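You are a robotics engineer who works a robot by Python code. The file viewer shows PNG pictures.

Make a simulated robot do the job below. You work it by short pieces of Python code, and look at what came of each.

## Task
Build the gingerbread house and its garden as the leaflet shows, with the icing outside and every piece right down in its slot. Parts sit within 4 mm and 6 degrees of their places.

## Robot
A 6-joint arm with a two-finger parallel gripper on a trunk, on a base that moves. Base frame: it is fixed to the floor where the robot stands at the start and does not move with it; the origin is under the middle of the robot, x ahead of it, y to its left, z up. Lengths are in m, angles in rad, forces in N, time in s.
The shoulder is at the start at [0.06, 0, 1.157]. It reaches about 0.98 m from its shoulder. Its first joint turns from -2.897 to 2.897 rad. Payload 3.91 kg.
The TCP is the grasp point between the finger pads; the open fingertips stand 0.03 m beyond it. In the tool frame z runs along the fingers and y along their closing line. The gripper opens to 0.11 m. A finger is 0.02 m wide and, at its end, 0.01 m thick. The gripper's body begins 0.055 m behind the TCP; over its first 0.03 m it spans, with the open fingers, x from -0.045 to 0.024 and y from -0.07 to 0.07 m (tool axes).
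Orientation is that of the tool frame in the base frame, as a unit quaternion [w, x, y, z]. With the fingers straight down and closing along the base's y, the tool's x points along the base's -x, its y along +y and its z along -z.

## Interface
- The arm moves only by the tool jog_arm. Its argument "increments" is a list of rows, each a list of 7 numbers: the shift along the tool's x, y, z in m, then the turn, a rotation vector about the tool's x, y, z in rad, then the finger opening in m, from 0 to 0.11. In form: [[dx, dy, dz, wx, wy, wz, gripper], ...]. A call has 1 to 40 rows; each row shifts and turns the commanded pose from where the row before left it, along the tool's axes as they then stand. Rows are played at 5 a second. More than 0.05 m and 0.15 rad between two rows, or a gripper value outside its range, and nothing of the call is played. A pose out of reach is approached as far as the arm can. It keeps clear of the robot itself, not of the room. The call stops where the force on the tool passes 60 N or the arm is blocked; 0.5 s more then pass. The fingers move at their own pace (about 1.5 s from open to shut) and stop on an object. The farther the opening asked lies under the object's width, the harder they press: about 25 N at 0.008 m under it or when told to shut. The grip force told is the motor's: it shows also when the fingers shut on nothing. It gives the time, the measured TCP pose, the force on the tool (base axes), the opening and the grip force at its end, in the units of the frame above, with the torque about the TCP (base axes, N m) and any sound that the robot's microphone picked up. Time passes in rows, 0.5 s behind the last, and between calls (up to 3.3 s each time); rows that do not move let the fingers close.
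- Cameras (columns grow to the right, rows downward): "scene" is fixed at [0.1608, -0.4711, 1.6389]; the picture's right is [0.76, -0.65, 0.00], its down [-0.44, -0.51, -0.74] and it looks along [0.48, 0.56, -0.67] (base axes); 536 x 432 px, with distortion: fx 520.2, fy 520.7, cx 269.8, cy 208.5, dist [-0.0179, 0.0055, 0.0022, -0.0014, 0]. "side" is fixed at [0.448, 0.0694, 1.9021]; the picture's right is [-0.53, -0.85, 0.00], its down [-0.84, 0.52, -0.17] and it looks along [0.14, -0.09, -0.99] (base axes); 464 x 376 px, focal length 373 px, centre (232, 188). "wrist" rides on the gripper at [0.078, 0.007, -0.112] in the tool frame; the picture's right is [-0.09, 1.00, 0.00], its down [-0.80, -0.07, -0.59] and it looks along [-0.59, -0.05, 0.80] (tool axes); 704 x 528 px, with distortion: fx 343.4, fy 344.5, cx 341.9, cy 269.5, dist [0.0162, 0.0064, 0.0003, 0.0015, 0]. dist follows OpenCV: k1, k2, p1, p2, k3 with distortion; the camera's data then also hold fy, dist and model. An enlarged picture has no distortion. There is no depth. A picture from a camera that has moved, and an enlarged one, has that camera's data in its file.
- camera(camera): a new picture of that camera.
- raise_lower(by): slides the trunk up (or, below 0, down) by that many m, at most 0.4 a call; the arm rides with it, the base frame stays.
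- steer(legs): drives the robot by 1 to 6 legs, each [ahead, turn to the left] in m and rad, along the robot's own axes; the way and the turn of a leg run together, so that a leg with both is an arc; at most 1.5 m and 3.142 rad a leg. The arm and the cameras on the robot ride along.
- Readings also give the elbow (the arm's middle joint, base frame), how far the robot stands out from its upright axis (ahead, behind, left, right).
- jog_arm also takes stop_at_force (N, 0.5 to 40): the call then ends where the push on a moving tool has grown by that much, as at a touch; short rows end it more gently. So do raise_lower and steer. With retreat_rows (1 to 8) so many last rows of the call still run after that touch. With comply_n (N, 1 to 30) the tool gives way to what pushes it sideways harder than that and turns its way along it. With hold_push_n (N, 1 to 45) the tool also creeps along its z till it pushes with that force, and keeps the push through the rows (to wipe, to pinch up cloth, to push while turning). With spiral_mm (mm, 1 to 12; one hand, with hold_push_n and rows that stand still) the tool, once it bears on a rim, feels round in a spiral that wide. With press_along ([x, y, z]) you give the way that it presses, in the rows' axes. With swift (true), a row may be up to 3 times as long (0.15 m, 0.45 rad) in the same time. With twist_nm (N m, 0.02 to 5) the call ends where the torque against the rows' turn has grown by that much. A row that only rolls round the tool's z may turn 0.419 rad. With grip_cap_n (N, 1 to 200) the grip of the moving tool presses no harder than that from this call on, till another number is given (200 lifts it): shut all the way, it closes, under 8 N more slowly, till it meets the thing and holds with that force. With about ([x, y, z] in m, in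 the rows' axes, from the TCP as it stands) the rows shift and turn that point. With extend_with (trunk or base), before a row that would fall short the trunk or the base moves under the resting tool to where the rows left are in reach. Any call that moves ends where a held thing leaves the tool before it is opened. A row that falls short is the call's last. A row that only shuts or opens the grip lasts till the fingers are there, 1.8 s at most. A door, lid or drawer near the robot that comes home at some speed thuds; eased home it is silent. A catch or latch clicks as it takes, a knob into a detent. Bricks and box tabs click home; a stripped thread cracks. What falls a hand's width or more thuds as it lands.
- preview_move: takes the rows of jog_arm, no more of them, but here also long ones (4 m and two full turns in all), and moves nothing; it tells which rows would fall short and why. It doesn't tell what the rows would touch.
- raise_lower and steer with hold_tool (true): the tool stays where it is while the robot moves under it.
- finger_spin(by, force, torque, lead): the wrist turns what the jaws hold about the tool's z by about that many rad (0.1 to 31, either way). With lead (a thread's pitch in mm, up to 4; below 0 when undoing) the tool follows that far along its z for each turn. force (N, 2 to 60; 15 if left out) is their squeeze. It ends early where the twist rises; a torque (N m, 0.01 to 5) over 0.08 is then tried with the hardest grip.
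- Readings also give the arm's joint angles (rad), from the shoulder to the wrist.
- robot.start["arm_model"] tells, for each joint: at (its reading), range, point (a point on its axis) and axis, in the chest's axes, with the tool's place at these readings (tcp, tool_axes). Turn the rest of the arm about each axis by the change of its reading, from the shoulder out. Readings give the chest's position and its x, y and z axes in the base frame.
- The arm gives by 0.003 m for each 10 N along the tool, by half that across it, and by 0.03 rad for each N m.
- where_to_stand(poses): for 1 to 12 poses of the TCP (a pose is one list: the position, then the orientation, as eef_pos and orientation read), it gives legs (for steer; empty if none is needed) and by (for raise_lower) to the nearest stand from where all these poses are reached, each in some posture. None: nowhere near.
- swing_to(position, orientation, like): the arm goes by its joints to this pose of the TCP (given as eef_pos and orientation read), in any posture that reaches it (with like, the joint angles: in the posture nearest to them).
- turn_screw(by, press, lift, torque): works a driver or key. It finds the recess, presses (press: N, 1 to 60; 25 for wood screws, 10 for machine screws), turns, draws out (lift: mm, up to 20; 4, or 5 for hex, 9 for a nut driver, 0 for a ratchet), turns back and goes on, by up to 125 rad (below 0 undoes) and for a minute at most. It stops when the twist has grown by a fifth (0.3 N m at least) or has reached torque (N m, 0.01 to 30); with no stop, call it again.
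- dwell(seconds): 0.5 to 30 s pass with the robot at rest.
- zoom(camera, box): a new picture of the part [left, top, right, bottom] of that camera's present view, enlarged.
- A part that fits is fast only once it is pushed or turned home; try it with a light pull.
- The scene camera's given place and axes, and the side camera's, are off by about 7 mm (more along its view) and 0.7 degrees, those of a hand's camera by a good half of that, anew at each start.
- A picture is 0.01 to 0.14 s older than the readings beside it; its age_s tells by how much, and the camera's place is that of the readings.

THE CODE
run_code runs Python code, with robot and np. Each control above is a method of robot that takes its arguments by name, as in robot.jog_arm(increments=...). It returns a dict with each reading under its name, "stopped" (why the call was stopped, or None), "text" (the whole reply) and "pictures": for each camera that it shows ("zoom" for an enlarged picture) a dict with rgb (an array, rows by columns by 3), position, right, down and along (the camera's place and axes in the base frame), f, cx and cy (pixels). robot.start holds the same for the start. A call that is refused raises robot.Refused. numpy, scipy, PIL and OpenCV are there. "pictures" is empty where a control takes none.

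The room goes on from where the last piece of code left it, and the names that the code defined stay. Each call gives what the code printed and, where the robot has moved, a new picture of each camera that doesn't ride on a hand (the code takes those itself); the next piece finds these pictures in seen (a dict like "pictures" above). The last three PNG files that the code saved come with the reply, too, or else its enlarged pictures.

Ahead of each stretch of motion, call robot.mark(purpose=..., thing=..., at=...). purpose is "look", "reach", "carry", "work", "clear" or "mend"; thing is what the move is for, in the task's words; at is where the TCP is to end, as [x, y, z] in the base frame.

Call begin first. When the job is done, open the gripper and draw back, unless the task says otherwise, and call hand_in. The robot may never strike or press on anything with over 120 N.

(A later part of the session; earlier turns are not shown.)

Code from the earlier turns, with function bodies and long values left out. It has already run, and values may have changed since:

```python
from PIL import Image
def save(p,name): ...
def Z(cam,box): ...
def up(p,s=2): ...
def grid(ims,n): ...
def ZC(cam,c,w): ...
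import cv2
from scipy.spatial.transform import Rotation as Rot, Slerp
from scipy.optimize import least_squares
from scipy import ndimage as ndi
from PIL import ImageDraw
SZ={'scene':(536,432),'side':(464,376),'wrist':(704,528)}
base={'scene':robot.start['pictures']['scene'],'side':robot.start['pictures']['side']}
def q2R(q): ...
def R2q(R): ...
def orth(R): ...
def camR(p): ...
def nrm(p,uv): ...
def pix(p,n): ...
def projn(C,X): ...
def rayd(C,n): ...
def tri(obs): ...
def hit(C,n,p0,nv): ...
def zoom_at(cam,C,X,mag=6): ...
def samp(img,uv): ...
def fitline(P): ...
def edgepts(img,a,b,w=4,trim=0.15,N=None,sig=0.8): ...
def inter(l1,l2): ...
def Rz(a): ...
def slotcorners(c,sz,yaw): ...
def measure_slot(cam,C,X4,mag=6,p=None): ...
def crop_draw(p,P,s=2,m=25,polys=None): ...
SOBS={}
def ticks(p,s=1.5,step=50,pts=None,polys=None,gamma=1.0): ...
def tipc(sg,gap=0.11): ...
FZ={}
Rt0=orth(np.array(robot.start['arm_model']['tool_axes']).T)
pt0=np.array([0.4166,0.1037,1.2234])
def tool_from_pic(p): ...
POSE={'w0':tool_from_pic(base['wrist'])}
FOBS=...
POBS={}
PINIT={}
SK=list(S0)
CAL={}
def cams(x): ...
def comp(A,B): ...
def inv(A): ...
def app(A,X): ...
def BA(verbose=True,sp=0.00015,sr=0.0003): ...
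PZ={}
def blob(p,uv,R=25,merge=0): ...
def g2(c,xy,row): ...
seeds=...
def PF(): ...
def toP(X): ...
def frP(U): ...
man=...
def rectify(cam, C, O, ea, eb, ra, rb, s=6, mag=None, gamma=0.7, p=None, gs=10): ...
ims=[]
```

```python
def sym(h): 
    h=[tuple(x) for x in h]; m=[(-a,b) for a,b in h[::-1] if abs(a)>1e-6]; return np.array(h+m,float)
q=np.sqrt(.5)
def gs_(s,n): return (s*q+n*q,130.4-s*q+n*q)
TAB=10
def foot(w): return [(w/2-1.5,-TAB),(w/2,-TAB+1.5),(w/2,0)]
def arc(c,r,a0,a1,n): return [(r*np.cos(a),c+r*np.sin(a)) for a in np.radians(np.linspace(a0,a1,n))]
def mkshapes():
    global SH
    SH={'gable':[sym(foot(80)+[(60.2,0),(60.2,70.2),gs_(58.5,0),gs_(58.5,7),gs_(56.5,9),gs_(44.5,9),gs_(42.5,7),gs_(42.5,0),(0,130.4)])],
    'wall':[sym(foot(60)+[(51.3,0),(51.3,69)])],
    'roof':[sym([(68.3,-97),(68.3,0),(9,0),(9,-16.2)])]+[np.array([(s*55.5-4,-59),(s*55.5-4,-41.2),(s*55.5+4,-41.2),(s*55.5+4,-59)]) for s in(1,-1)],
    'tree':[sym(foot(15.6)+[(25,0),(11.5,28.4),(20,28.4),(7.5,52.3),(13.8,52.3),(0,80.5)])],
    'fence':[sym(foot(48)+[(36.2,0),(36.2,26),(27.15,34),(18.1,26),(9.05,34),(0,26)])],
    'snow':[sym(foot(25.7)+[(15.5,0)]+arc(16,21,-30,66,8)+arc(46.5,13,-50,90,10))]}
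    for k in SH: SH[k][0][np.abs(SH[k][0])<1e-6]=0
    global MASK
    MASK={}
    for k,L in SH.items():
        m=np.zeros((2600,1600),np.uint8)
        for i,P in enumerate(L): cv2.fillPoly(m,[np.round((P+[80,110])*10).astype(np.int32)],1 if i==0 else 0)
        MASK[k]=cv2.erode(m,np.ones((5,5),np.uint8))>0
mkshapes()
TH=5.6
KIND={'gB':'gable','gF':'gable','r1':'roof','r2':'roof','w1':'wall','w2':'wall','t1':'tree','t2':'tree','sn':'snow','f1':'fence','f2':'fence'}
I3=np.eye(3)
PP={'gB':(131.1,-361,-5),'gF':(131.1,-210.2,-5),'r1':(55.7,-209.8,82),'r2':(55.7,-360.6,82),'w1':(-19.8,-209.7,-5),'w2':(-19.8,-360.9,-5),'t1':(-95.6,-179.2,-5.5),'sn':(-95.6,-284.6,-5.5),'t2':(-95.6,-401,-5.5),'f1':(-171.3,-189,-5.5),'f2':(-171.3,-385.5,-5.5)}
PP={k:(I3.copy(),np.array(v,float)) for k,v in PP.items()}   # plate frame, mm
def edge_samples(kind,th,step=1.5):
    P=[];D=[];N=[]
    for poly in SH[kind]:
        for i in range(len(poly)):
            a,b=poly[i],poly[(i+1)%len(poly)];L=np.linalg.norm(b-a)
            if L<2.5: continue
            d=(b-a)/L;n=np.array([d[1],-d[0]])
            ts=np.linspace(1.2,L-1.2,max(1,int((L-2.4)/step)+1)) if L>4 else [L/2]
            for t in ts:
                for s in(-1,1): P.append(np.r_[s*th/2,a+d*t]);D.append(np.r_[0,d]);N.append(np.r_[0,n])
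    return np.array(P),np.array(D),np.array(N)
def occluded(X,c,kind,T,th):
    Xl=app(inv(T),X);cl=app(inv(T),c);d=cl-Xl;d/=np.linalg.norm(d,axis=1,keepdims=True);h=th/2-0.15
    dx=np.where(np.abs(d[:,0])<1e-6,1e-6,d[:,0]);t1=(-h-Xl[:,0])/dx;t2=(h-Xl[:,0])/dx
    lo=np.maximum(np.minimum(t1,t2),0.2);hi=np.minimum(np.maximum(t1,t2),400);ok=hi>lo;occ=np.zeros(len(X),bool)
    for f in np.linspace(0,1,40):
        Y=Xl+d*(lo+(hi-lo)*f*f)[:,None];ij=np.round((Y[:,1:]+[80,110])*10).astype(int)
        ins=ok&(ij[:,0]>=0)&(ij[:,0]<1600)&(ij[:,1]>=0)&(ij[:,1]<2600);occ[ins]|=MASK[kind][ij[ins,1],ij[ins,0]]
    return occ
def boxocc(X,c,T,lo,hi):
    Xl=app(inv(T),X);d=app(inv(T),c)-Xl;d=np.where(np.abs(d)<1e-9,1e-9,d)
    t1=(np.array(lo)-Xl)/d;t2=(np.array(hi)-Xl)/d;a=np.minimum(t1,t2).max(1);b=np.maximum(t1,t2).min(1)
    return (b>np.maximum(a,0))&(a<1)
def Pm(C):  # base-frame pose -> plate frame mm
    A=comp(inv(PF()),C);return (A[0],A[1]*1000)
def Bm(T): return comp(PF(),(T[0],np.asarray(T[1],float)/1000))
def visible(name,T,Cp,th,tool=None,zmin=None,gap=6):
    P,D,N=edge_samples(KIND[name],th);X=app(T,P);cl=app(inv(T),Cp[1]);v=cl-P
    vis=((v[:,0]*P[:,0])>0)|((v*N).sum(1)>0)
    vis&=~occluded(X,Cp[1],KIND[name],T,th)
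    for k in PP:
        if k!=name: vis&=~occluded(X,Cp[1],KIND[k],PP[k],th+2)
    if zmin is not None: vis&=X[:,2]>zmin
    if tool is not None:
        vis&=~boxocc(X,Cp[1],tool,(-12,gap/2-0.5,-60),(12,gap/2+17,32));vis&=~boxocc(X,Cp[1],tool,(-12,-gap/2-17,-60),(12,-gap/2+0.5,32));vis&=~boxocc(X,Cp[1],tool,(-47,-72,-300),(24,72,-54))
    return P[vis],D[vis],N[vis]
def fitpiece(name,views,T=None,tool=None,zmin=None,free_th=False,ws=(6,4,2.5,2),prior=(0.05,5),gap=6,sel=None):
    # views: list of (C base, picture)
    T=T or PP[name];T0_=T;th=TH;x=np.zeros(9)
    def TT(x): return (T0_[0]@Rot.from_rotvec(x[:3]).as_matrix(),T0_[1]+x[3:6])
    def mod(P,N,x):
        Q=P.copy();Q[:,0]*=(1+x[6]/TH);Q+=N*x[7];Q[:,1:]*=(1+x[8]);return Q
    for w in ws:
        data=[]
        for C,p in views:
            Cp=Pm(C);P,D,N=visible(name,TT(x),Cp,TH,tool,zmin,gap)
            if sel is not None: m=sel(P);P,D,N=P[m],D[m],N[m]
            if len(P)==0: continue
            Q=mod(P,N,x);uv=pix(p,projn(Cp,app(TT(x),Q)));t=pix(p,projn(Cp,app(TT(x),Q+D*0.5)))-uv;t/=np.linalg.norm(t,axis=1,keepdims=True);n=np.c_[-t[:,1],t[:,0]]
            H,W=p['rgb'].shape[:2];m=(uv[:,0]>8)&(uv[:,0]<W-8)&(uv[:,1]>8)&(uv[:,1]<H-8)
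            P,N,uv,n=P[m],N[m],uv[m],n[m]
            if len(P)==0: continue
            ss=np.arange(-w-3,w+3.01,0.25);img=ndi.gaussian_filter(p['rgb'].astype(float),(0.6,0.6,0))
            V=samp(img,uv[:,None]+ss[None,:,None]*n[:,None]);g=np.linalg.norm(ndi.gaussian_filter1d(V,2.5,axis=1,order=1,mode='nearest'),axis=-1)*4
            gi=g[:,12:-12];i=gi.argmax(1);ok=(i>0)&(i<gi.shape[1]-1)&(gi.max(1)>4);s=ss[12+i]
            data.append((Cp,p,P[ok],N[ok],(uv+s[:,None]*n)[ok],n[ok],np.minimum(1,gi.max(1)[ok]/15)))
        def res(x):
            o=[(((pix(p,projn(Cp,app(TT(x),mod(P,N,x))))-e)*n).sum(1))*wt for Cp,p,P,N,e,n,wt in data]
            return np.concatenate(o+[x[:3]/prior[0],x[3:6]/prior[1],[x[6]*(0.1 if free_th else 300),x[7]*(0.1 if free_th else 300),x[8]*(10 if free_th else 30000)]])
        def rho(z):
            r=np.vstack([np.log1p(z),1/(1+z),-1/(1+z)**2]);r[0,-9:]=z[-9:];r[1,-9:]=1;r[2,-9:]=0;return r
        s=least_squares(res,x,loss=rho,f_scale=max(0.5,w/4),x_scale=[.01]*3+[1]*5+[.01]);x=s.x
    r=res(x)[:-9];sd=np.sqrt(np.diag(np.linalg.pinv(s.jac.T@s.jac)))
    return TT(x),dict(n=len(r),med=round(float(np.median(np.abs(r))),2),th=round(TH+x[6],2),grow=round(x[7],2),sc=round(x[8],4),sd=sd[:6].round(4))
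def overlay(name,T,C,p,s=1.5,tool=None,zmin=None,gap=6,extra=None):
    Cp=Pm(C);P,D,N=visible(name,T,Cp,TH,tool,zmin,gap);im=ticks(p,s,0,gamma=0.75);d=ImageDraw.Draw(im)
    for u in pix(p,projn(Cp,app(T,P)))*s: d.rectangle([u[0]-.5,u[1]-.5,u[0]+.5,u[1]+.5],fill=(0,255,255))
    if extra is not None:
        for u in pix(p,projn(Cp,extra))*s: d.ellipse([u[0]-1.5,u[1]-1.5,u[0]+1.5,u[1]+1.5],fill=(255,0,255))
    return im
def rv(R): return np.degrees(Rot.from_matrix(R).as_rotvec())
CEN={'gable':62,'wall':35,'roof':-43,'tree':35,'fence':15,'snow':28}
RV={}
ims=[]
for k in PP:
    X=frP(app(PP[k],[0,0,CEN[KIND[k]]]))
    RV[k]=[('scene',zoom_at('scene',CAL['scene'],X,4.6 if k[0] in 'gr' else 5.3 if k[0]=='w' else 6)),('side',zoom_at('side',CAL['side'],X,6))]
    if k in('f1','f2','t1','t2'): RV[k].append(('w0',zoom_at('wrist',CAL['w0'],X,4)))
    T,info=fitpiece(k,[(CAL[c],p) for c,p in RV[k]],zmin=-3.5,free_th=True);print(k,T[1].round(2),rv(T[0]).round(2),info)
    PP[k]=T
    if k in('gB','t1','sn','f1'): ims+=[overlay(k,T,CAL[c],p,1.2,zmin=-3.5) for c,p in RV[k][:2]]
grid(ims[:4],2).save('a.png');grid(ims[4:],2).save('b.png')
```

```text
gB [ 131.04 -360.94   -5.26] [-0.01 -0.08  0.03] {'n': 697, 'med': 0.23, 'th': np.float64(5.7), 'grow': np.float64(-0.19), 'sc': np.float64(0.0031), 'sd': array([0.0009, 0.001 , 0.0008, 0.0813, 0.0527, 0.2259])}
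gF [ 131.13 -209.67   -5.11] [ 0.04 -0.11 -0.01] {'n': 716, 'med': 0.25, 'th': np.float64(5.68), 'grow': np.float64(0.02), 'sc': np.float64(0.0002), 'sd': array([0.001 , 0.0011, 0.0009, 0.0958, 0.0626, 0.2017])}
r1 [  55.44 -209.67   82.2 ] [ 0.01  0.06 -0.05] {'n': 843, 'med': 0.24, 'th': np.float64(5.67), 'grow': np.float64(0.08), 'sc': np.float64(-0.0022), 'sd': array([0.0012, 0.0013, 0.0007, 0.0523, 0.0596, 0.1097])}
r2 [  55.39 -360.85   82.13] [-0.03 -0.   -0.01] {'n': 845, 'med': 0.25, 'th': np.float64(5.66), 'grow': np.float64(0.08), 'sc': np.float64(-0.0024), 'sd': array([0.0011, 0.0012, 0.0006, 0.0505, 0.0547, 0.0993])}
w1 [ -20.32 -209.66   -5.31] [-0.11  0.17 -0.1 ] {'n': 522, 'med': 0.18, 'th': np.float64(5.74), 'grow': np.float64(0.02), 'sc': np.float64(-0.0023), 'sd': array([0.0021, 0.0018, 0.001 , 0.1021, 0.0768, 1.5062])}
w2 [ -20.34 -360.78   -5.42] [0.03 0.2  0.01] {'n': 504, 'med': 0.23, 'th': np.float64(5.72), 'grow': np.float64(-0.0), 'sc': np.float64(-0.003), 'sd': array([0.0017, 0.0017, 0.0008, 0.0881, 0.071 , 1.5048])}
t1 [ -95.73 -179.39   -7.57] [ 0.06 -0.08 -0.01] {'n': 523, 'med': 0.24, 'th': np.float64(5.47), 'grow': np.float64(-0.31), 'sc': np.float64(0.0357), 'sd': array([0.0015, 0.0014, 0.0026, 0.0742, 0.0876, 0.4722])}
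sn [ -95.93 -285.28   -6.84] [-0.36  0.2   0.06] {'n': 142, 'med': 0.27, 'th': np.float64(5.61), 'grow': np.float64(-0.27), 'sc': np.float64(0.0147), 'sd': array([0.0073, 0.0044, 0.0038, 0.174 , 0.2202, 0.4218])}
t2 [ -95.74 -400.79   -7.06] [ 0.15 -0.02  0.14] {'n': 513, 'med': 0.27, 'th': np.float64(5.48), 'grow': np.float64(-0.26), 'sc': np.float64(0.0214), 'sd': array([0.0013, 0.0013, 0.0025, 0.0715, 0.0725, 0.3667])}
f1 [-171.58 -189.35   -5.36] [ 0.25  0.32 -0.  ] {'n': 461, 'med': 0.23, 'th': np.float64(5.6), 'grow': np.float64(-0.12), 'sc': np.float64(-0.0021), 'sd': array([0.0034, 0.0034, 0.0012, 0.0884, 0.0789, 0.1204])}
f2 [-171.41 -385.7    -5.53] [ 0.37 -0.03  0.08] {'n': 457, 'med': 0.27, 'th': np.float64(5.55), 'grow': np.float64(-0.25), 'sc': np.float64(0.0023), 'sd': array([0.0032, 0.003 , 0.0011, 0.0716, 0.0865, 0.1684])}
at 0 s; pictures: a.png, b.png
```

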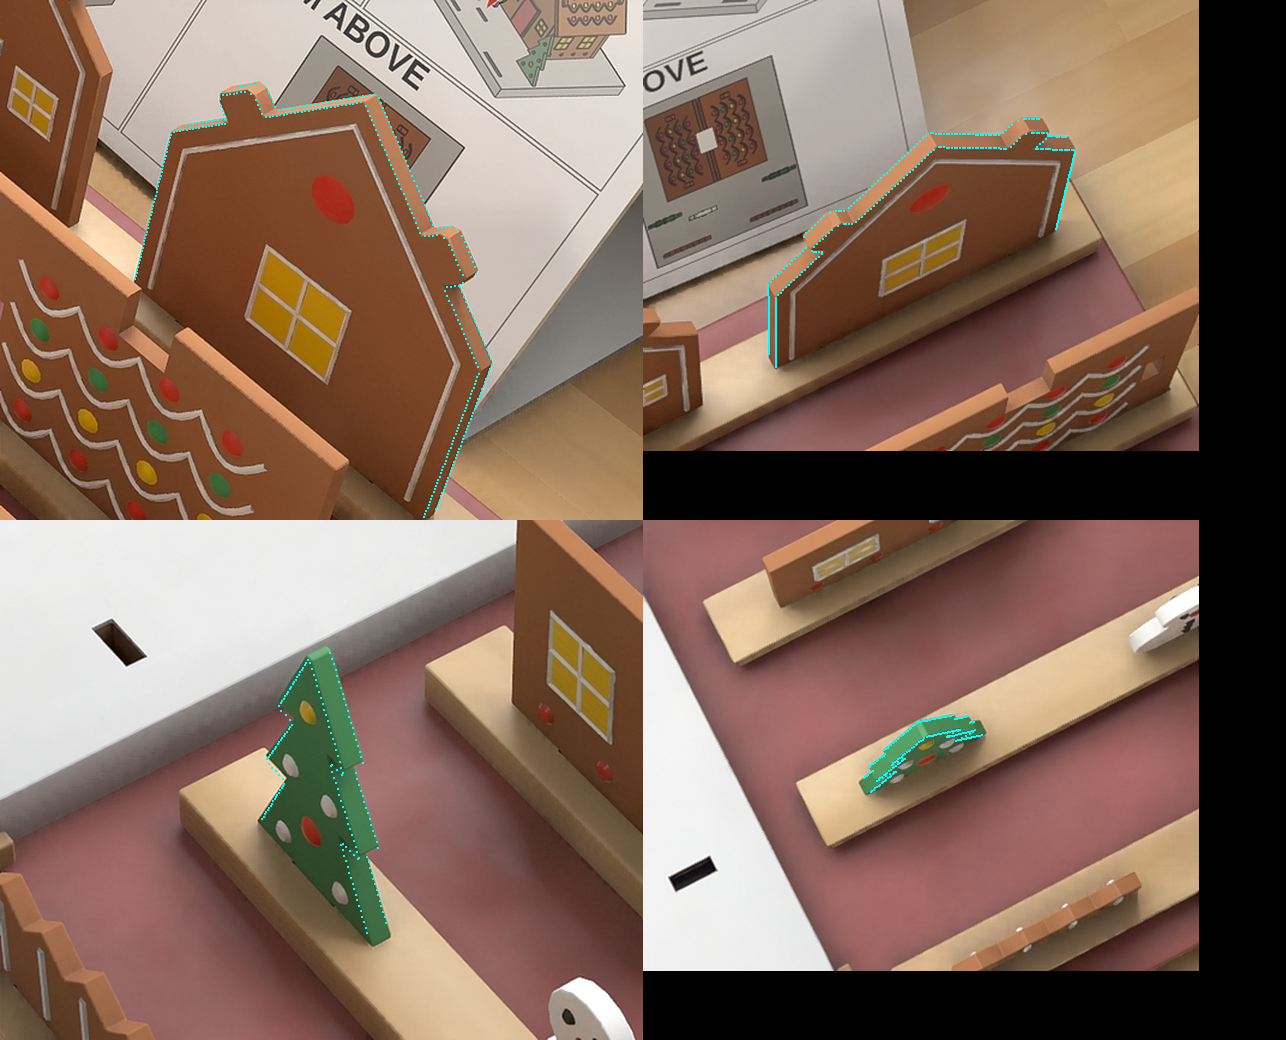

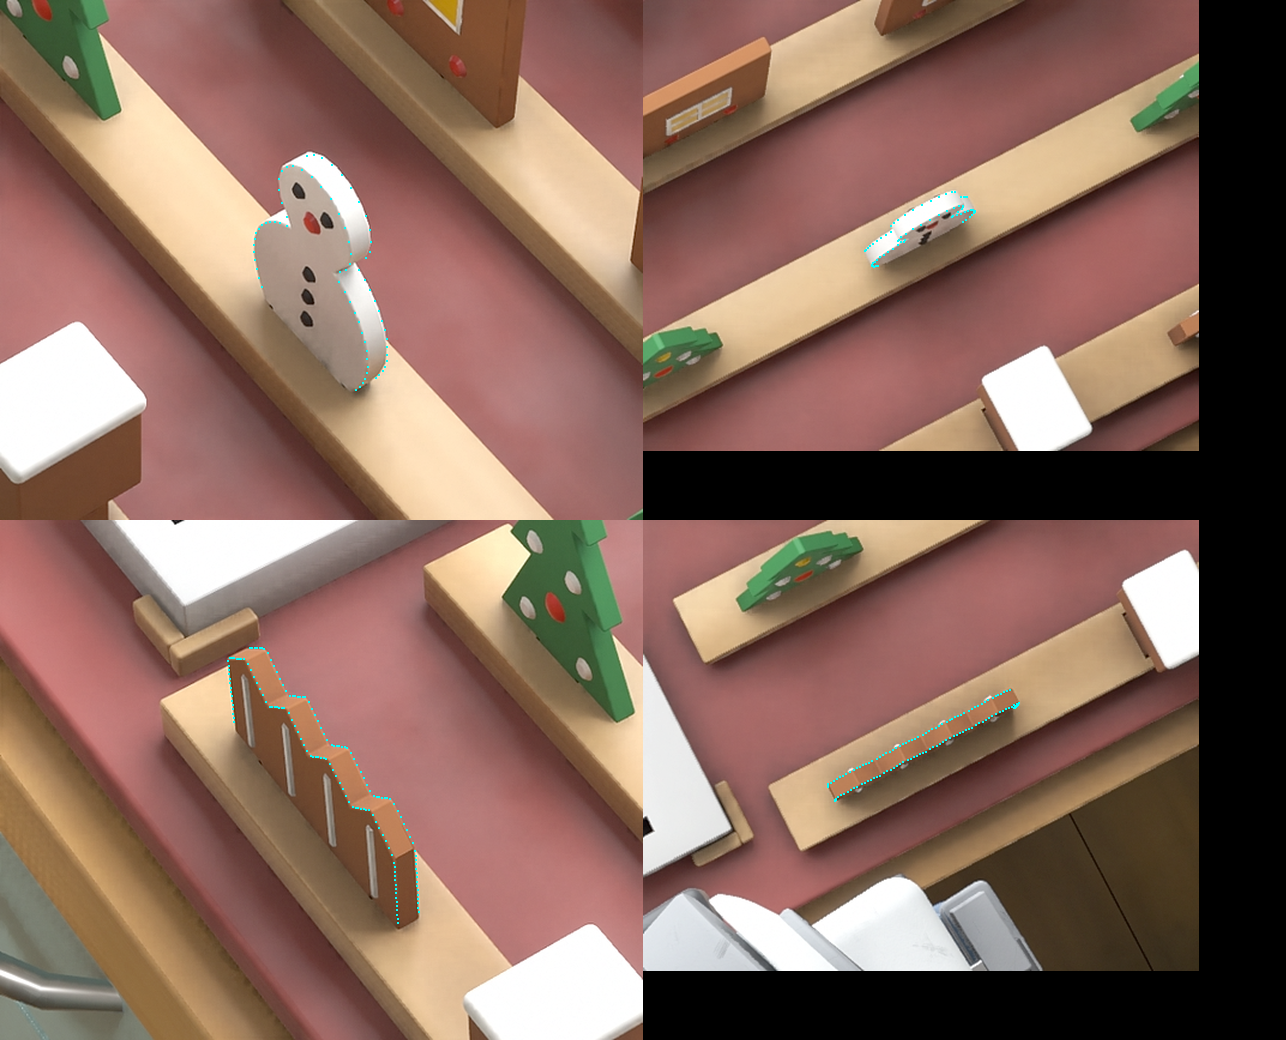

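```python
TH=5.7
def toolnow():
    p=robot.camera(camera='wrist')['pictures']['wrist']; return tool_from_pic(p)
RD=np.diag([-1.,1,-1])
def Rx(a): return Rot.from_rotvec([a,0,0]).as_matrix()
def Ry(a): return Rot.from_rotvec([0,a,0]).as_matrix()
def down(psi): return Rz(np.radians(psi))@RD     # in plate frame
def dense_path(W,blend):
    # W: list of (R,p,grip) in base frame; returns dense blended poses
    n=len(W);P=np.array([w[1] for w in W]);sl=Slerp(np.arange(n),Rot.from_matrix([w[0] for w in W]));G=np.array([w[2] for w in W])
    s=np.linspace(0,n-1,400*(n-1)+1);X=np.stack([np.interp(s,np.arange(n),P[:,k]) for k in range(3)],1)
    for i in range(1,n-1):
        l0=np.linalg.norm(P[i]-P[i-1]);l1=np.linalg.norm(P[i+1]-P[i]);b=blend[i-1] if hasattr(blend,'__len__') else blend
        if min(l0,l1)<1e-5 or b<=0: continue
        a0=min(b/l0,.5);a1=min(b/l1,.5);m=(s>i-a0)&(s<i+a1);t=np.where(s[m]<i,.5+.5*(s[m]-i)/a0,.5+.5*(s[m]-i)/a1)[:,None]
        A=P[i]+(P[i-1]-P[i])*a0;B=P[i]+(P[i+1]-P[i])*a1;X[m]=(1-t)**2*A+2*t*(1-t)*P[i]+t*t*B
    return s,X,sl(s),np.interp(s,np.arange(n),G)
def plan(W,blend=0.03,v=0.04,w=0.135,acc=0.3):
    s,X,R,G=dense_path(W,blend);vv=np.array(v if hasattr(v,'__len__') else [v]*(len(W)-1))
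    dl=np.linalg.norm(np.diff(X,axis=0),axis=1);da=(R[:-1].inv()*R[1:]).magnitude();vm=vv.max()
    ds=np.maximum(np.maximum(dl/vm,da/w),1e-9);cap=ds/np.maximum(np.maximum(dl/vv[np.minimum(s[:-1].astype(int),len(vv)-1)],da/w),1e-9)
    u=np.r_[0,np.minimum(cap[:-1],cap[1:]),0]
    for i in range(1,len(u)): u[i]=min(u[i],np.sqrt(u[i-1]**2+2*acc*ds[i-1]))
    for i in range(len(u)-2,-1,-1): u[i]=min(u[i],np.sqrt(u[i+1]**2+2*acc*ds[i]))
    t=np.r_[0,np.cumsum(2*ds/(u[:-1]+u[1:]))];N=max(1,int(np.ceil(t[-1])));idx=np.round(np.interp(np.linspace(0,t[-1],N+1),t,np.arange(len(t)))).astype(int)
    return [(R[i].as_matrix(),X[i],G[i]) for i in idx]
def rows_of(L):
    return [[float(x) for x in np.r_[a[0].T@(b[1]-a[1]),Rot.from_matrix(a[0].T@b[0]).as_rotvec(),np.clip(b[2],0,0.11)]] for a,b in zip(L[:-1],L[1:])]
LOG=[]
def report(r,tgt=None):
    T=toolnow();Tp=Pm(T);LOG.append((r,T))
    print('t',r['time_s'],'stop',r['stopped'],'| tcp(P)',Tp[1].round(2),'F(P)',(PF()[0].T@np.array(r['ft_force'])).round(1),'M',r['wrist_torque'],'gap',r['finger_gap'],r['grip_force'],'| read-cam',((np.array(r['eef_pos'])-T[1])*1000).round(1),rv(q2R(r['orientation'])@T[0].T).round(2))
    if tgt is not None:
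        print('   err(P) mm',(PF()[0].T@(T[1]-tgt[1])*1000).round(2),'deg',(PF()[0].T@rv(T[0]@tgt[0].T)).round(2),'q',r['joint angles'])
    ex=[k for k in r if k not in robot.start.keys()]
    if ex: print('   ',{k:r[k] for k in ex})
    return T
GRIP=0.11
def jog(rows,tgt=None,**kw):
    global GRIP
    r=robot.jog_arm(increments=rows,**kw);GRIP=rows[-1][6];report(r,tgt);return r
def WP(R,U,g): 
    B=Bm((R,U));return (B[0],B[1],g)
def mark(purpose,thing,U): robot.mark(purpose=purpose,thing=thing,at=[float(x) for x in frP(U)])
T=toolnow();print(Pm(T))
L=plan([(T[0],T[1],0.11),WP(down(-90),(131,-361,225),0.036),WP(down(-90),(131,-361,170),0.036)],blend=0.04)
rows=rows_of(L);print(len(rows));print(robot.preview_move(increments=rows)['text'])
for l in L: print(Pm(l)[1].round(0),end=' ')
mark('reach','back gable wall',(131,-361,125))
r=jog(rows[:7],L[7]); print(r['text'], r['pictures'].keys())
p=robot.camera(camera='wrist')['pictures']['wrist'];save(p,'a.png')
```

```text
(array([[-0.9964, -0.0849,  0.    ],
       [-0.0849,  0.9964, -0.0001],
       [-0.    , -0.0001, -1.    ]]), array([-234.1286,  -96.8109,  284.893 ]))
17
every row is in reach
[-234.  -97.  285.] [-230. -100.  284.] [-217. -109.  282.] [-194. -126.  278.] [-166. -146.  274.] [-136. -168.  269.] [-106. -189.  264.] [ -76. -211.  259.] [ -47. -232.  254.] [ -17. -254.  249.] [  12. -275.  244.] [  42. -296.  240.] [  72. -318.  235.] [ 101. -339.  230.] [ 123. -355.  220.] [ 131. -361.  194.] [ 131. -361.  176.] [ 131. -361.  170.] t 2.0 stop None | tcp(P) [ -74.82 -211.84  261.05] F(P) [-0.5  0.9  1. ] M [0.0, -0.04, 0.03] gap 0.0781 0.0 | read-cam [-1.1  0.6 -2.1] [-0.05 -0.03 -0.02]
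   err(P) mm [ 1.39 -0.77  2.06] deg [ 0.02 -0.07  0.09] q [0.047, 0.302, 0.0, 1.712, 0.002, 1.129, 0.667]
    {"joints allow a turn about the tool's z of": [2.269, -3.665]}
time_s: 2.0
eef_pos: [0.5645, -0.0239, 1.1975]
orientation: [0.001, 0.35, 0.937, 0.0]
ft_force: [-0.4, 0.9, 1.0]
wrist_torque: [0.0, -0.04, 0.03]
finger_gap: 0.0781
grip_force: 0.0
joint angles: [0.047, 0.302, 0.0, 1.712, 0.002, 1.129, 0.667]
elbow: [0.2154, -0.0043, 1.5271]
joints allow a turn about the tool's z of: [2.269, -3.665]
trunk travel left (down, up): [-0.582, 0.028]
robot x, y, heading: [0.0033, 0.0012, -0.001]
stands out: [0.619, 0.26, 0.263, 0.263]
chest position: [-0.0002, 0.0004, 1.1574]
chest axes: [[1.0, 0.0, 0.0006], [0.0, 1.0, -0.0004], [-0.0006, 0.0004, 1.0]] dict_keys([])
at 2 s; pictures: scene, side, a.png
```

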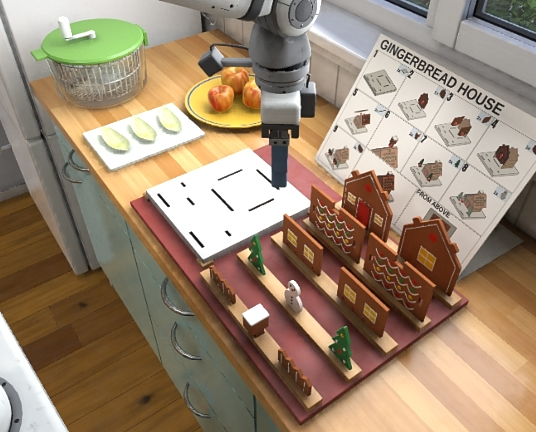

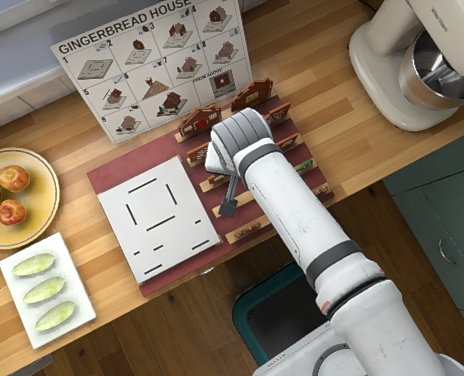

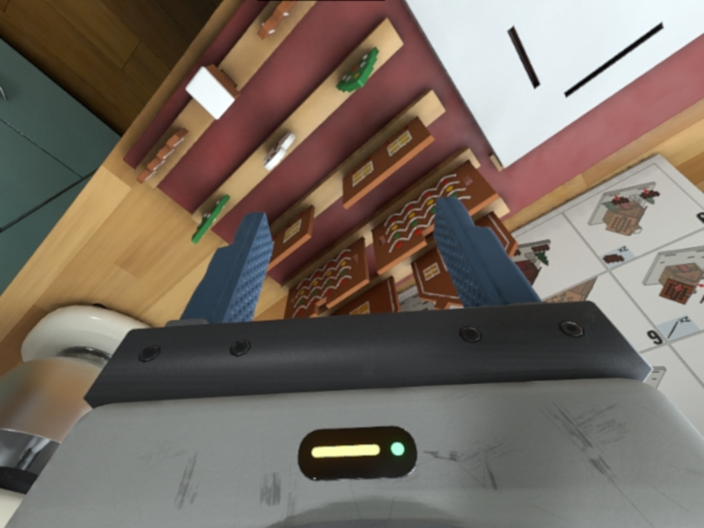

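```python
AM=robot.start['arm_model']
def FK(r):
    R=np.eye(3);t=np.zeros(3)
    for qi,q0,pt,ax in zip(r['joint angles'],AM['at'],AM['point'],AM['axis']):
        ax=np.array(ax);pt=np.array(pt)
        if not ax.any(): continue
        Ri=Rot.from_rotvec(ax/np.linalg.norm(ax)*(qi-q0)).as_matrix();R,t=comp((R,t),(Ri,pt-Ri@pt))
    T=comp((R,t),(Rt0,np.array(AM['tcp'])));return comp((orth(np.array(r['chest axes']).T),np.array(r['chest position'])),T)
print(FK(robot.start)[1],robot.start['eef_pos'],POSE['w0'][1]);print(FK(r)[1],r['eef_pos'],toolnow()[1],toolnow()[1],L[7][1])
READ={'w0':robot.start,'w1':r}
def wcam(T=None): return comp(T or toolnow(),CAL['HE'])
def inview(C,X,tool,gap,m=10):
    X=np.atleast_2d(X);Y=(X-C[1])@C[0];uv=pix(base['wrist'],projn(C,X));ok=(Y[:,2]>0)&(uv[:,0]>m+6)&(uv[:,0]<704-m-6)&(uv[:,1]>m)&(uv[:,1]<300)
    U=toP(X);c=toP(C[1]);tl=Pm(tool)
    return ok&~boxocc(U,c,tl,(-12,gap/2-1,-60),(12,gap/2+17,32))&~boxocc(U,c,tl,(-12,-gap/2-17,-60),(12,-gap/2+1,32))
def addview(w,r,slots=None,pts=()):
    T=toolnow();POSE[w]=T;READ[w]=r;C=wcam(T);ims=[];gap=r['finger_gap']*1000
    for k in (SK if slots is None else slots):
        X4=slotcorners(*CAL['slot'][k],CAL['yaw'])
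        if not inview(C,X4,T,gap).all(): continue
        n,p,P=measure_slot('wrist',C,X4,mag=4)
        if n is None: continue
        print(k,(n-projn(C,X4)).mean(0));SOBS[w,k]=n;ims.append(crop_draw(p,P,1))
    for k in pts:
        X=CAL['pts'][k]
        if not inview(C,X,T,gap).all(): continue
        p=zoom_at('wrist',C,X,4);uv0=pix(p,projn(C,X));uv,a=blob(p,uv0,35);print(k,uv-uv0,a);POBS[k][w]=nrm(p,uv);ims.append(crop_draw(p,np.array([uv,uv0]),1.5,40))
    return ims
ims=addview('w1',r,pts=['r1g0','r1g3','r1y0','r1y3'])
grid(ims,3).save('a.png')
def fingerpics(T,gap,cams_=('wrist','scene')):
    ims=[];FZ.clear()
    for cam in cams_:
        C=wcam(T) if cam=='wrist' else CAL[cam]
        for sg in [1,-1]:
            X=app(T,np.array([[0.0097,sg*(gap/2+0.0008),0.03],[-0.0097,sg*(gap/2+0.0008),0.03]])); p=zoom_at(cam,C,X.mean(0),6 if cam=='wrist' else 10); FZ[cam,sg]=p
            P=pix(p,projn(C,X)); print(cam,sg,P.round(1).tolist())
            ims.append(ticks(p,1,pts=P,gamma=0.7))
    return grid(ims,2)
fingerpics(POSE['w1'],0.0781).save('b.png')
```

```text
[0.4165 0.1036 1.2237] [0.4176, 0.1039, 1.224] [0.4166 0.1037 1.2234]
[ 0.5644 -0.023   1.1991] [0.5645, -0.0239, 1.1975] [ 0.5656 -0.0245  1.1996] [ 0.5656 -0.0245  1.1996] [ 0.5642 -0.0236  1.1975]
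back [0.0022 0.0039]
right [0.0014 0.004 ]
r1g3 [0.9413 5.438 ] 322
r1y0 [1.0232 5.2659] 376
r1y3 [-0.0817  6.2472] 303
wrist 1 [[362.5, 148.4], [344.1, 366.6]]
wrist -1 [[325.1, 154.0], [375.8, 361.3]]
scene 1 [[202.1, 216.2], [332.5, 217.2]]
scene -1 [[197.0, 216.5], [337.9, 217.6]]
at 2 s; pictures: a.png, b.png
```

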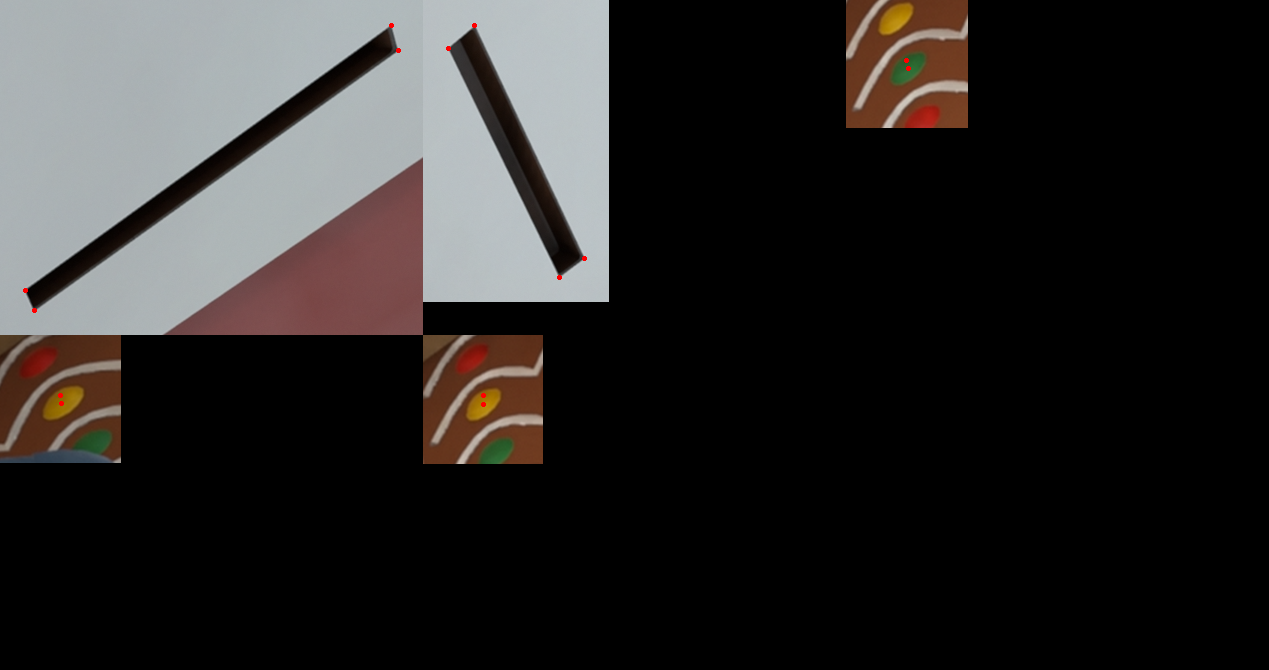

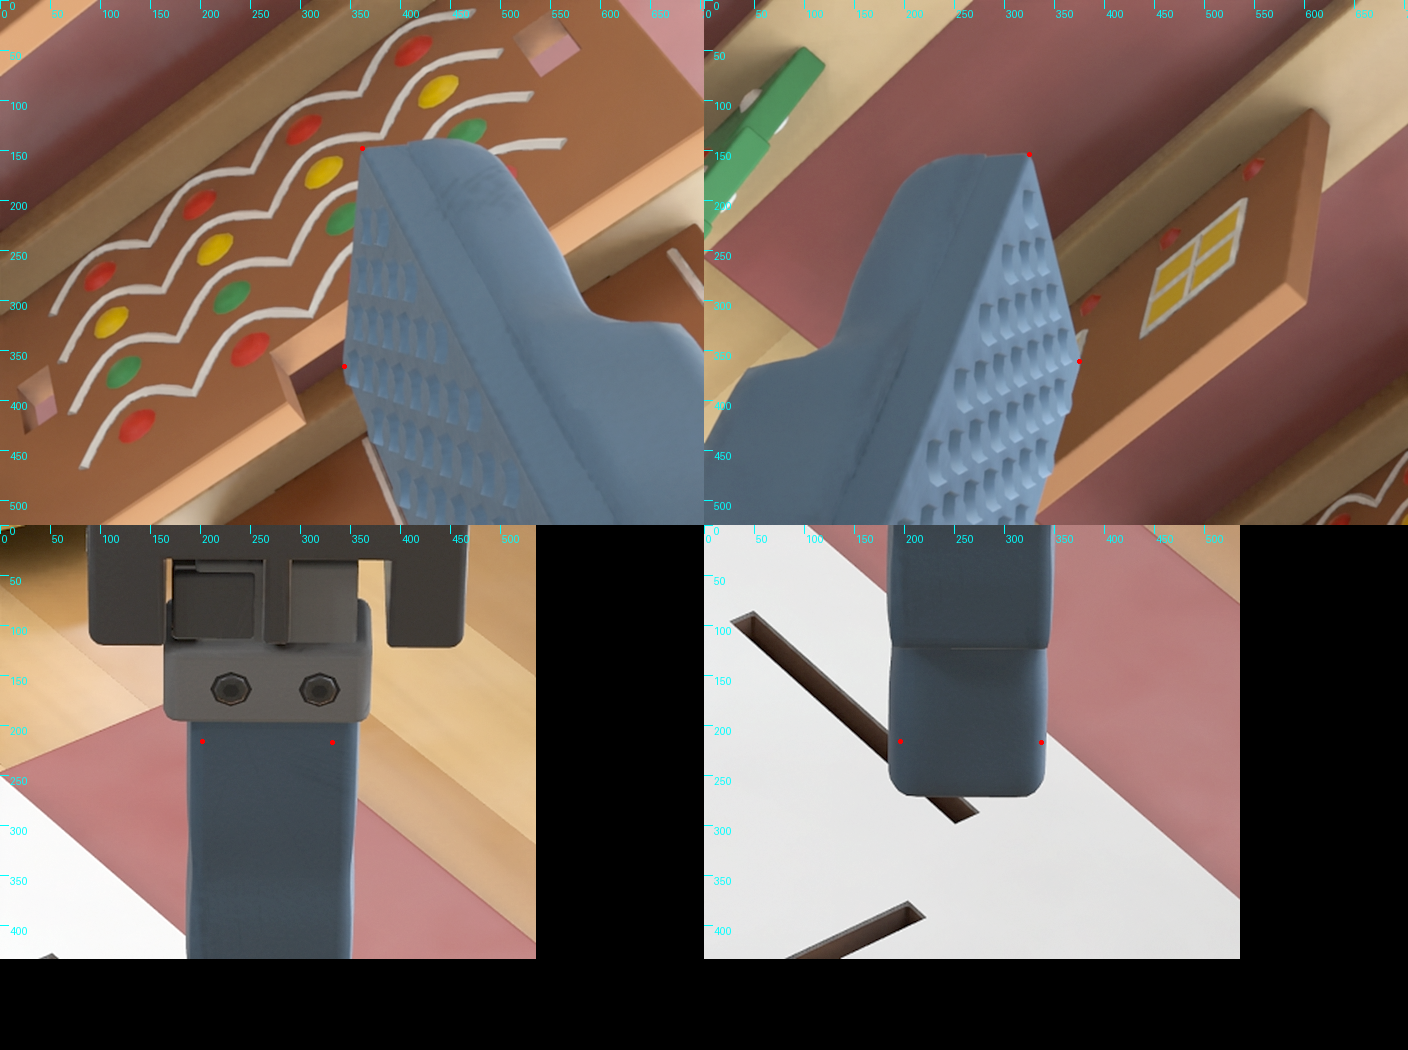

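```python
tgt_prev=L[7]
d=BA()
# continue the same path
r=jog(rows[7:],L[-1]);CMD=L[-1]
print(FK(r)[1],r['eef_pos'],toolnow()[1],L[-1][1],r['chest position'],r['chest axes'])
p=robot.camera(camera='wrist')['pictures']['wrist'];save(p,'a.png')
fingerpics(toolnow(),r['finger_gap']).save('b.png')
```

```text
cams [[-0.0044  0.0034 -0.0054  0.0069  0.005  -0.0102]
 [ 0.0035  0.0012  0.0041 -0.0069  0.0007  0.0027]
 [-0.0073  0.0013 -0.0012  0.0032 -0.0041 -0.004 ]] 
sd [[0.001  0.0015 0.0009 0.0012 0.0012 0.001 ]
 [0.0032 0.0027 0.0014 0.003  0.0025 0.0015]
 [0.0008 0.0014 0.0012 0.0003 0.0003 0.0007]]
zp,yaw,finger [ 0.9379 -0.0853  0.0098  0.03    0.001 ] [0.0009 0.0014 0.0001 0.0005 0.0002 0.0008 0.0006]
back [0.7152 0.175  0.9379] [ 6.1487 81.7262] [55.7554  0.0421  0.    ]
front [0.6041 0.1844 0.9379] [ 6.1428 81.5863] [-55.7554  -0.0421   0.    ]
left [0.6645 0.2371 0.9379] [61.4951  6.1674] [-0.0278 57.6115  0.    ]
right [0.6547 0.1222 0.9379] [61.5395  6.2312] [ -0.0574 -57.6895   0.    ]
fenceL [0.5139 0.259  0.9379] [ 6.1458 49.1903] [-151.9429   66.6702    0.    ]
fenceR [0.5025 0.1261 0.9379] [ 6.177  49.2188] [-151.9598  -66.7837    0.    ]
treeL [0.5712 0.2745 0.9379] [ 6.0832 16.8375] [-96.2237  86.9426   0.    ]
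treeR [0.5563 0.1012 0.9379] [ 6.1589 16.8565] [-96.2684 -87.0108   0.    ]
snow [0.5533 0.2212 0.9379] [ 6.1644 26.9732] [-109.4237   32.2966    0.    ]
{'prior': 0.85, 'pose': 0.28, ('s', 'scene'): 0.34, ('s', 'side'): 0.42, ('s', 'w0'): 0.24, ('s', 'w1'): 0.3, ('f', 0): 0.16, ('f', 1): 0.34, ('f', 2): 0.46, ('f', 3): 0.29, ('f', 4): 0.44, ('f', 5): 0.42, ('f', 6): 0.24, ('p', 'scene'): 0.24, ('p', 'side'): 0.26, ('p', 'w1'): 0.38}
pose dev [[-0.064  -0.044  -0.0376  0.0106 -0.0216  0.0932]
 [ 0.0611  0.0221  0.044  -0.0106  0.0191 -0.0903]]
t 4.4 stop None | tcp(P) [ 128.26 -361.54  170.71] F(P) [ 1.3  0.3 -0.5] M [0.0, 0.01, -0.02] gap 0.0363 0.1 | read-cam [ 2.2  1.9 -0.4] [ 0.11 -0.14  0.01]
   err(P) mm [-1.25 -1.02  0.09] deg [-0.36  0.03 -0.24] q [0.264, 0.979, 0.0, 0.787, -0.005, 1.374, 1.396]
    {"joints allow a turn about the tool's z of": [1.571, -4.363]}
[ 0.7584 -0.1903  1.1081] [0.7588, -0.1896, 1.1082] [ 0.7566 -0.1915  1.1086] [ 0.758  -0.1906  1.1085] [0.0001, -0.0004, 1.1559] [[1.0, 0.0, -0.0003], [0.0, 1.0, 0.0], [0.0003, 0.0, 1.0]]
wrist 1 [[352.3, 150.3], [353.0, 364.7]]
wrist -1 [[334.7, 152.8], [368.1, 362.1]]
scene 1 [[219.3, 184.1], [315.6, 251.3]]
scene -1 [[219.9, 182.6], [315.8, 252.4]]
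at 4 s; pictures: scene, side, a.png, b.png
```

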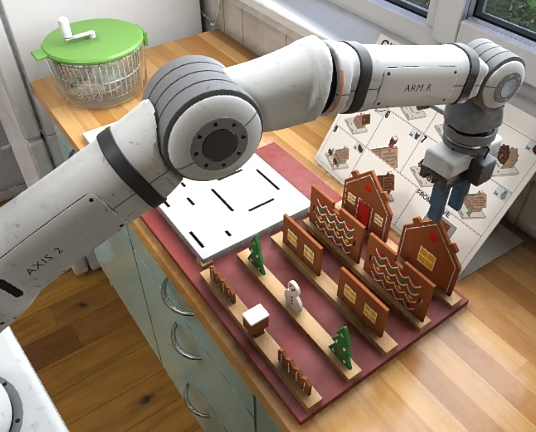

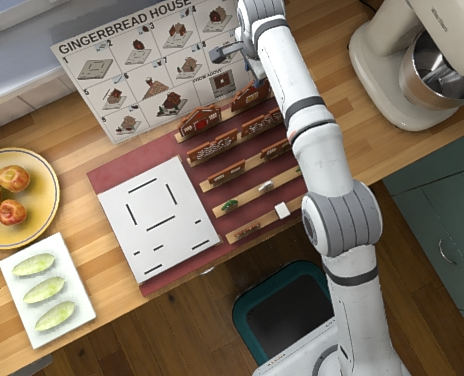

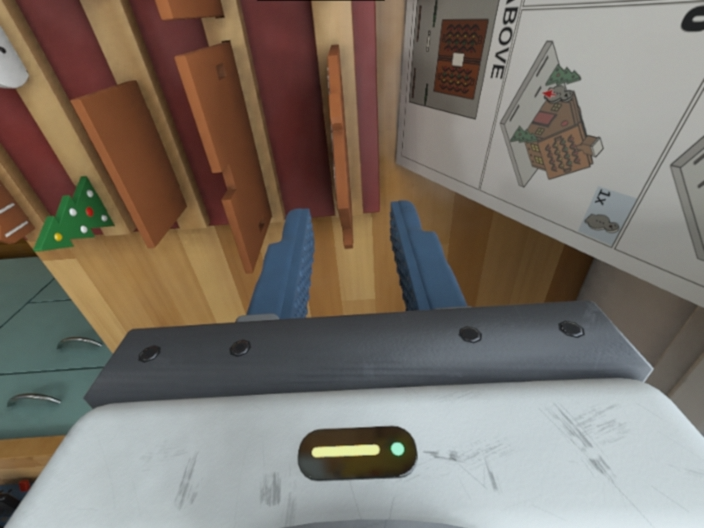

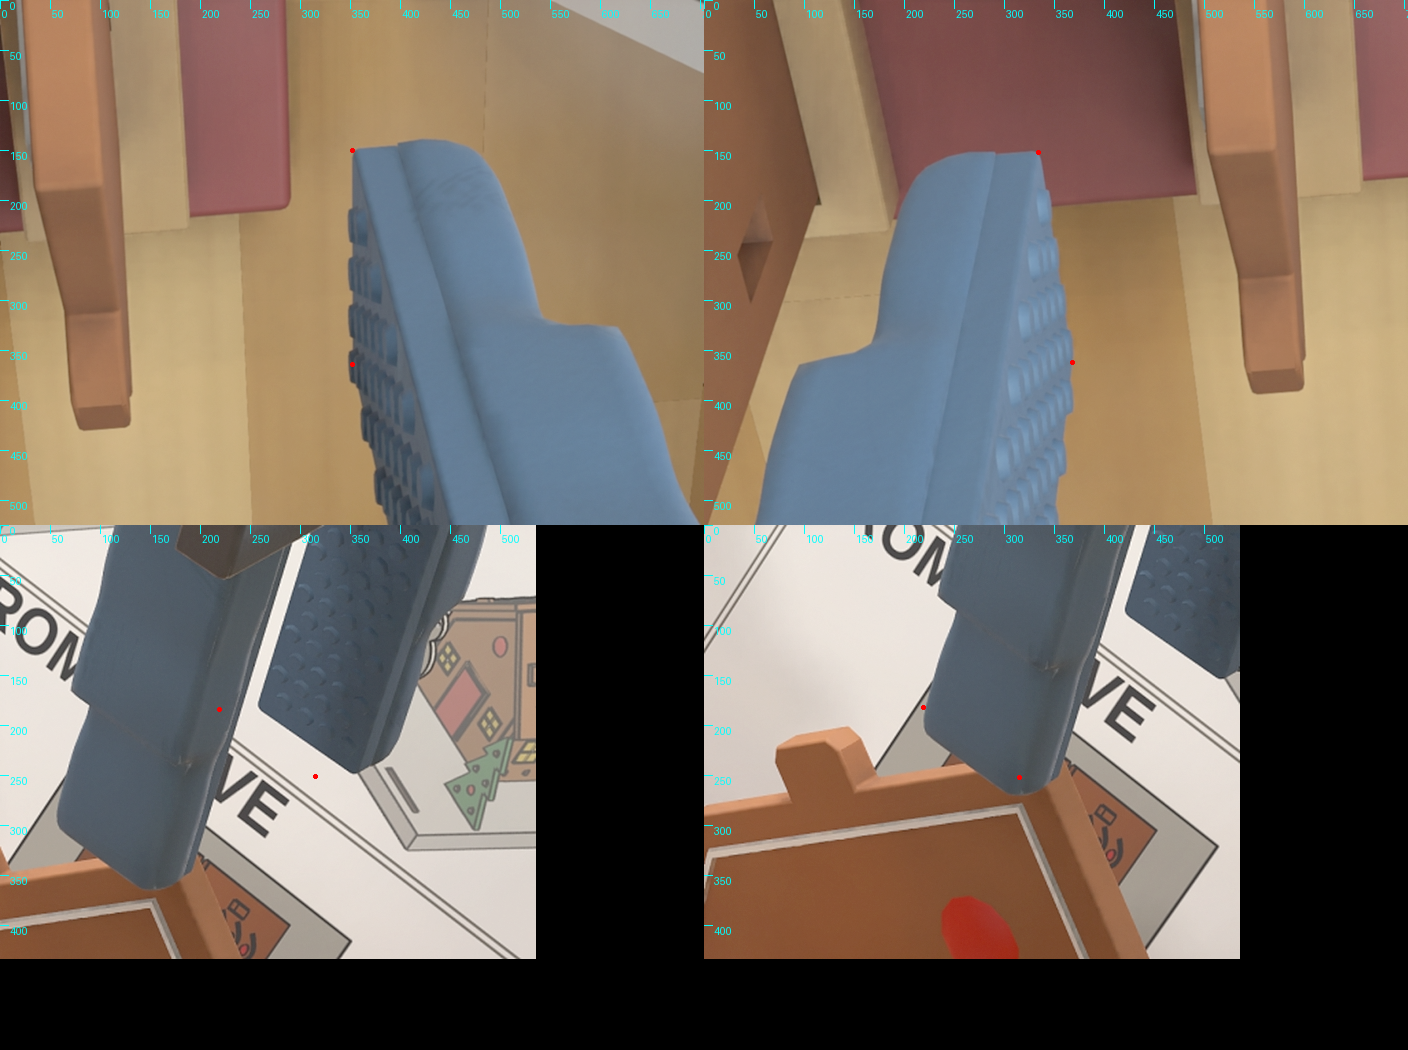

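```python
POSE['w2']=toolnow();READ['w2']=r;TGT={'w0':(Rt0,pt0),'w1':tgt_prev[:2],'w2':CMD[:2]}
FOBS+=[('scene','w2',0.0363,1,1,nrm(FZ['scene',1],(257.5,707-525))),('scene','w2',0.0363,1,-1,nrm(FZ['scene',1],(355,775-525))),
('wrist','w2',0.0363,1,1,nrm(FZ['wrist',1],(353,149))),('wrist','w2',0.0363,-1,1,nrm(FZ['wrist',-1],(1038-704,151)))]
# relative geometry only (loose poses), then scale to the kit's round numbers
d=BA(False,sp=0.003,sr=0.003)
sc=205/np.mean([toP(CAL['slot']['back'][0])[0]-toP(CAL['slot'][k][0])[0] for k in('fenceL','fenceR')]);print('scale',sc,CAL['x'][:23])
CP={c:(Pm(CAL[c])[0],Pm(CAL[c])[1]*sc) for c in('scene','side','w0','w1','w2')}
SLOT={k:(toP(v[0])*sc,v[1]*1000*sc) for k,v in CAL['slot'].items()}
for k in SLOT: print(k,SLOT[k])
PFV=PF()
def PF(): return PFV
def sync():
    for c in CP: CAL[c]=Bm(CP[c])
    CAL['slot']={k:(frP(v[0]),v[1]/1000) for k,v in SLOT.items()};CAL['yaw']=np.arctan2(PFV[0][1,0],PFV[0][0,0])
sync()
def gs_(s,n): return (s*q+n*q,129.6-s*q+n*q)
def mkshapes():
    global SH,MASK
    SH={'gable':[sym(foot(79.6)+[(59.75,0),(59.75,69.85),gs_(58,0),gs_(58,7),gs_(56,9),gs_(44.2,9),gs_(42.2,7),gs_(42.2,0),(0,129.6)])],
    'wall':[sym(foot(59.6)+[(50.75,0),(50.75,68.3)])],
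    'roof':[sym([(67.65,-97),(67.65,0),(8.9,0),(8.9,-16.1)])]+[np.array([(s*55-4,-58.5),(s*55-4,-40.8),(s*55+4,-40.8),(s*55+4,-58.5)]) for s in(1,-1)],
    'tree':[sym(foot(15.6)+[(24.7,0),(11.5,27.8),(19.9,27.8),(7.5,51.8),(13.8,51.8),(0,79.8)])],
    'fence':[sym(foot(47.6)+[(35.75,0),(35.75,25.8),(26.9,33.6),(18,25.7),(9,33.6),(0,25.7)])],
    'snow':[sym(foot(25.6)+[(15.5,0)]+arc(14.8,20.8,-30,66,8)+arc(45.5,12.8,-50,90,10))]}
    for k in SH: SH[k][0][np.abs(SH[k][0])<1e-6]=0
    MASK={}
    for k,L in SH.items():
        m=np.zeros((2600,1600),np.uint8)
        for i,P in enumerate(L): cv2.fillPoly(m,[np.round((P+[80,110])*10).astype(np.int32)],1 if i==0 else 0)
        MASK[k]=cv2.erode(m,np.ones((5,5),np.uint8))>0
mkshapes();TH=5.62
for k in PP:
    t=PP[k][1]/1.0083
    if KIND[k]!='roof': t[2]=-5.2
    PP[k]=(I3.copy(),t)
for k in PP:
    T,info=fitpiece(k,[(CAL[c],p) for c,p in RV[k]],zmin=-3.5);print(k,T[1].round(2),rv(T[0]).round(2),info['n'],info['med']);PP[k]=T
```

```text
scale 0.9949900902044848 [-0.004   0.0013 -0.0043  0.0091  0.0082 -0.0131 -0.0026  0.0014  0.0035 -0.0032 -0.0017 -0.0008 -0.0039  0.0026 -0.0012  0.0023 -0.0044 -0.0036  0.9407
 -0.0854  0.0097  0.03    0.0008]
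back (array([55.0033,  0.0237,  0.    ]), array([ 6.0615, 80.7075]))
front (array([-55.0033,  -0.0237,   0.    ]), array([ 6.0635, 80.673 ]))
left (array([-0.0127, 56.9684,  0.    ]), array([60.6796,  6.098 ]))
right (array([ -0.0376, -56.9989,   0.    ]), array([60.6728,  6.1522]))
fenceL (array([-150.0094,   65.9898,    0.    ]), array([ 6.0736, 48.6898]))
fenceR (array([-149.9841,  -66.0394,    0.    ]), array([ 6.1013, 48.6727]))
treeL (array([-94.9838,  86.0021,   0.    ]), array([ 6.0075, 16.6554]))
treeR (array([-94.9859, -86.0175,   0.    ]), array([ 6.0792, 16.6622]))
snow (array([-107.9959,   31.9625,    0.    ]), array([ 6.0883, 26.685 ]))
gB [ 129.96 -357.96   -5.47] [-0.01 -0.03  0.04] 690 0.23
gF [ 130.07 -207.93   -5.37] [ 0.04 -0.08 -0.01] 707 0.24
r1 [  55.06 -207.94   81.51] [ 0.01  0.1  -0.05] 838 0.24
r2 [  55.03 -357.87   81.42] [-0.04  0.04 -0.02] 842 0.24
w1 [ -20.16 -207.92   -5.37] [-0.08  0.24 -0.06] 515 0.22
w2 [ -20.16 -357.82   -5.54] [0.03 0.25 0.01] 497 0.21
t1 [ -95.05 -177.99   -5.71] [ 0.02  0.14 -0.12] 532 0.27
sn [ -95.08 -282.9    -5.54] [-0.33  0.21  0.09] 139 0.26
t2 [ -95.04 -397.47   -5.98] [0.21 0.12 0.1 ] 515 0.36
f1 [-170.16 -187.84   -5.46] [ 0.17  0.38 -0.02] 461 0.24
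f2 [-170.02 -382.57   -5.69] [0.43 0.11 0.08] 454 0.26
at 4 s; pictures: none, as the robot has not moved
```

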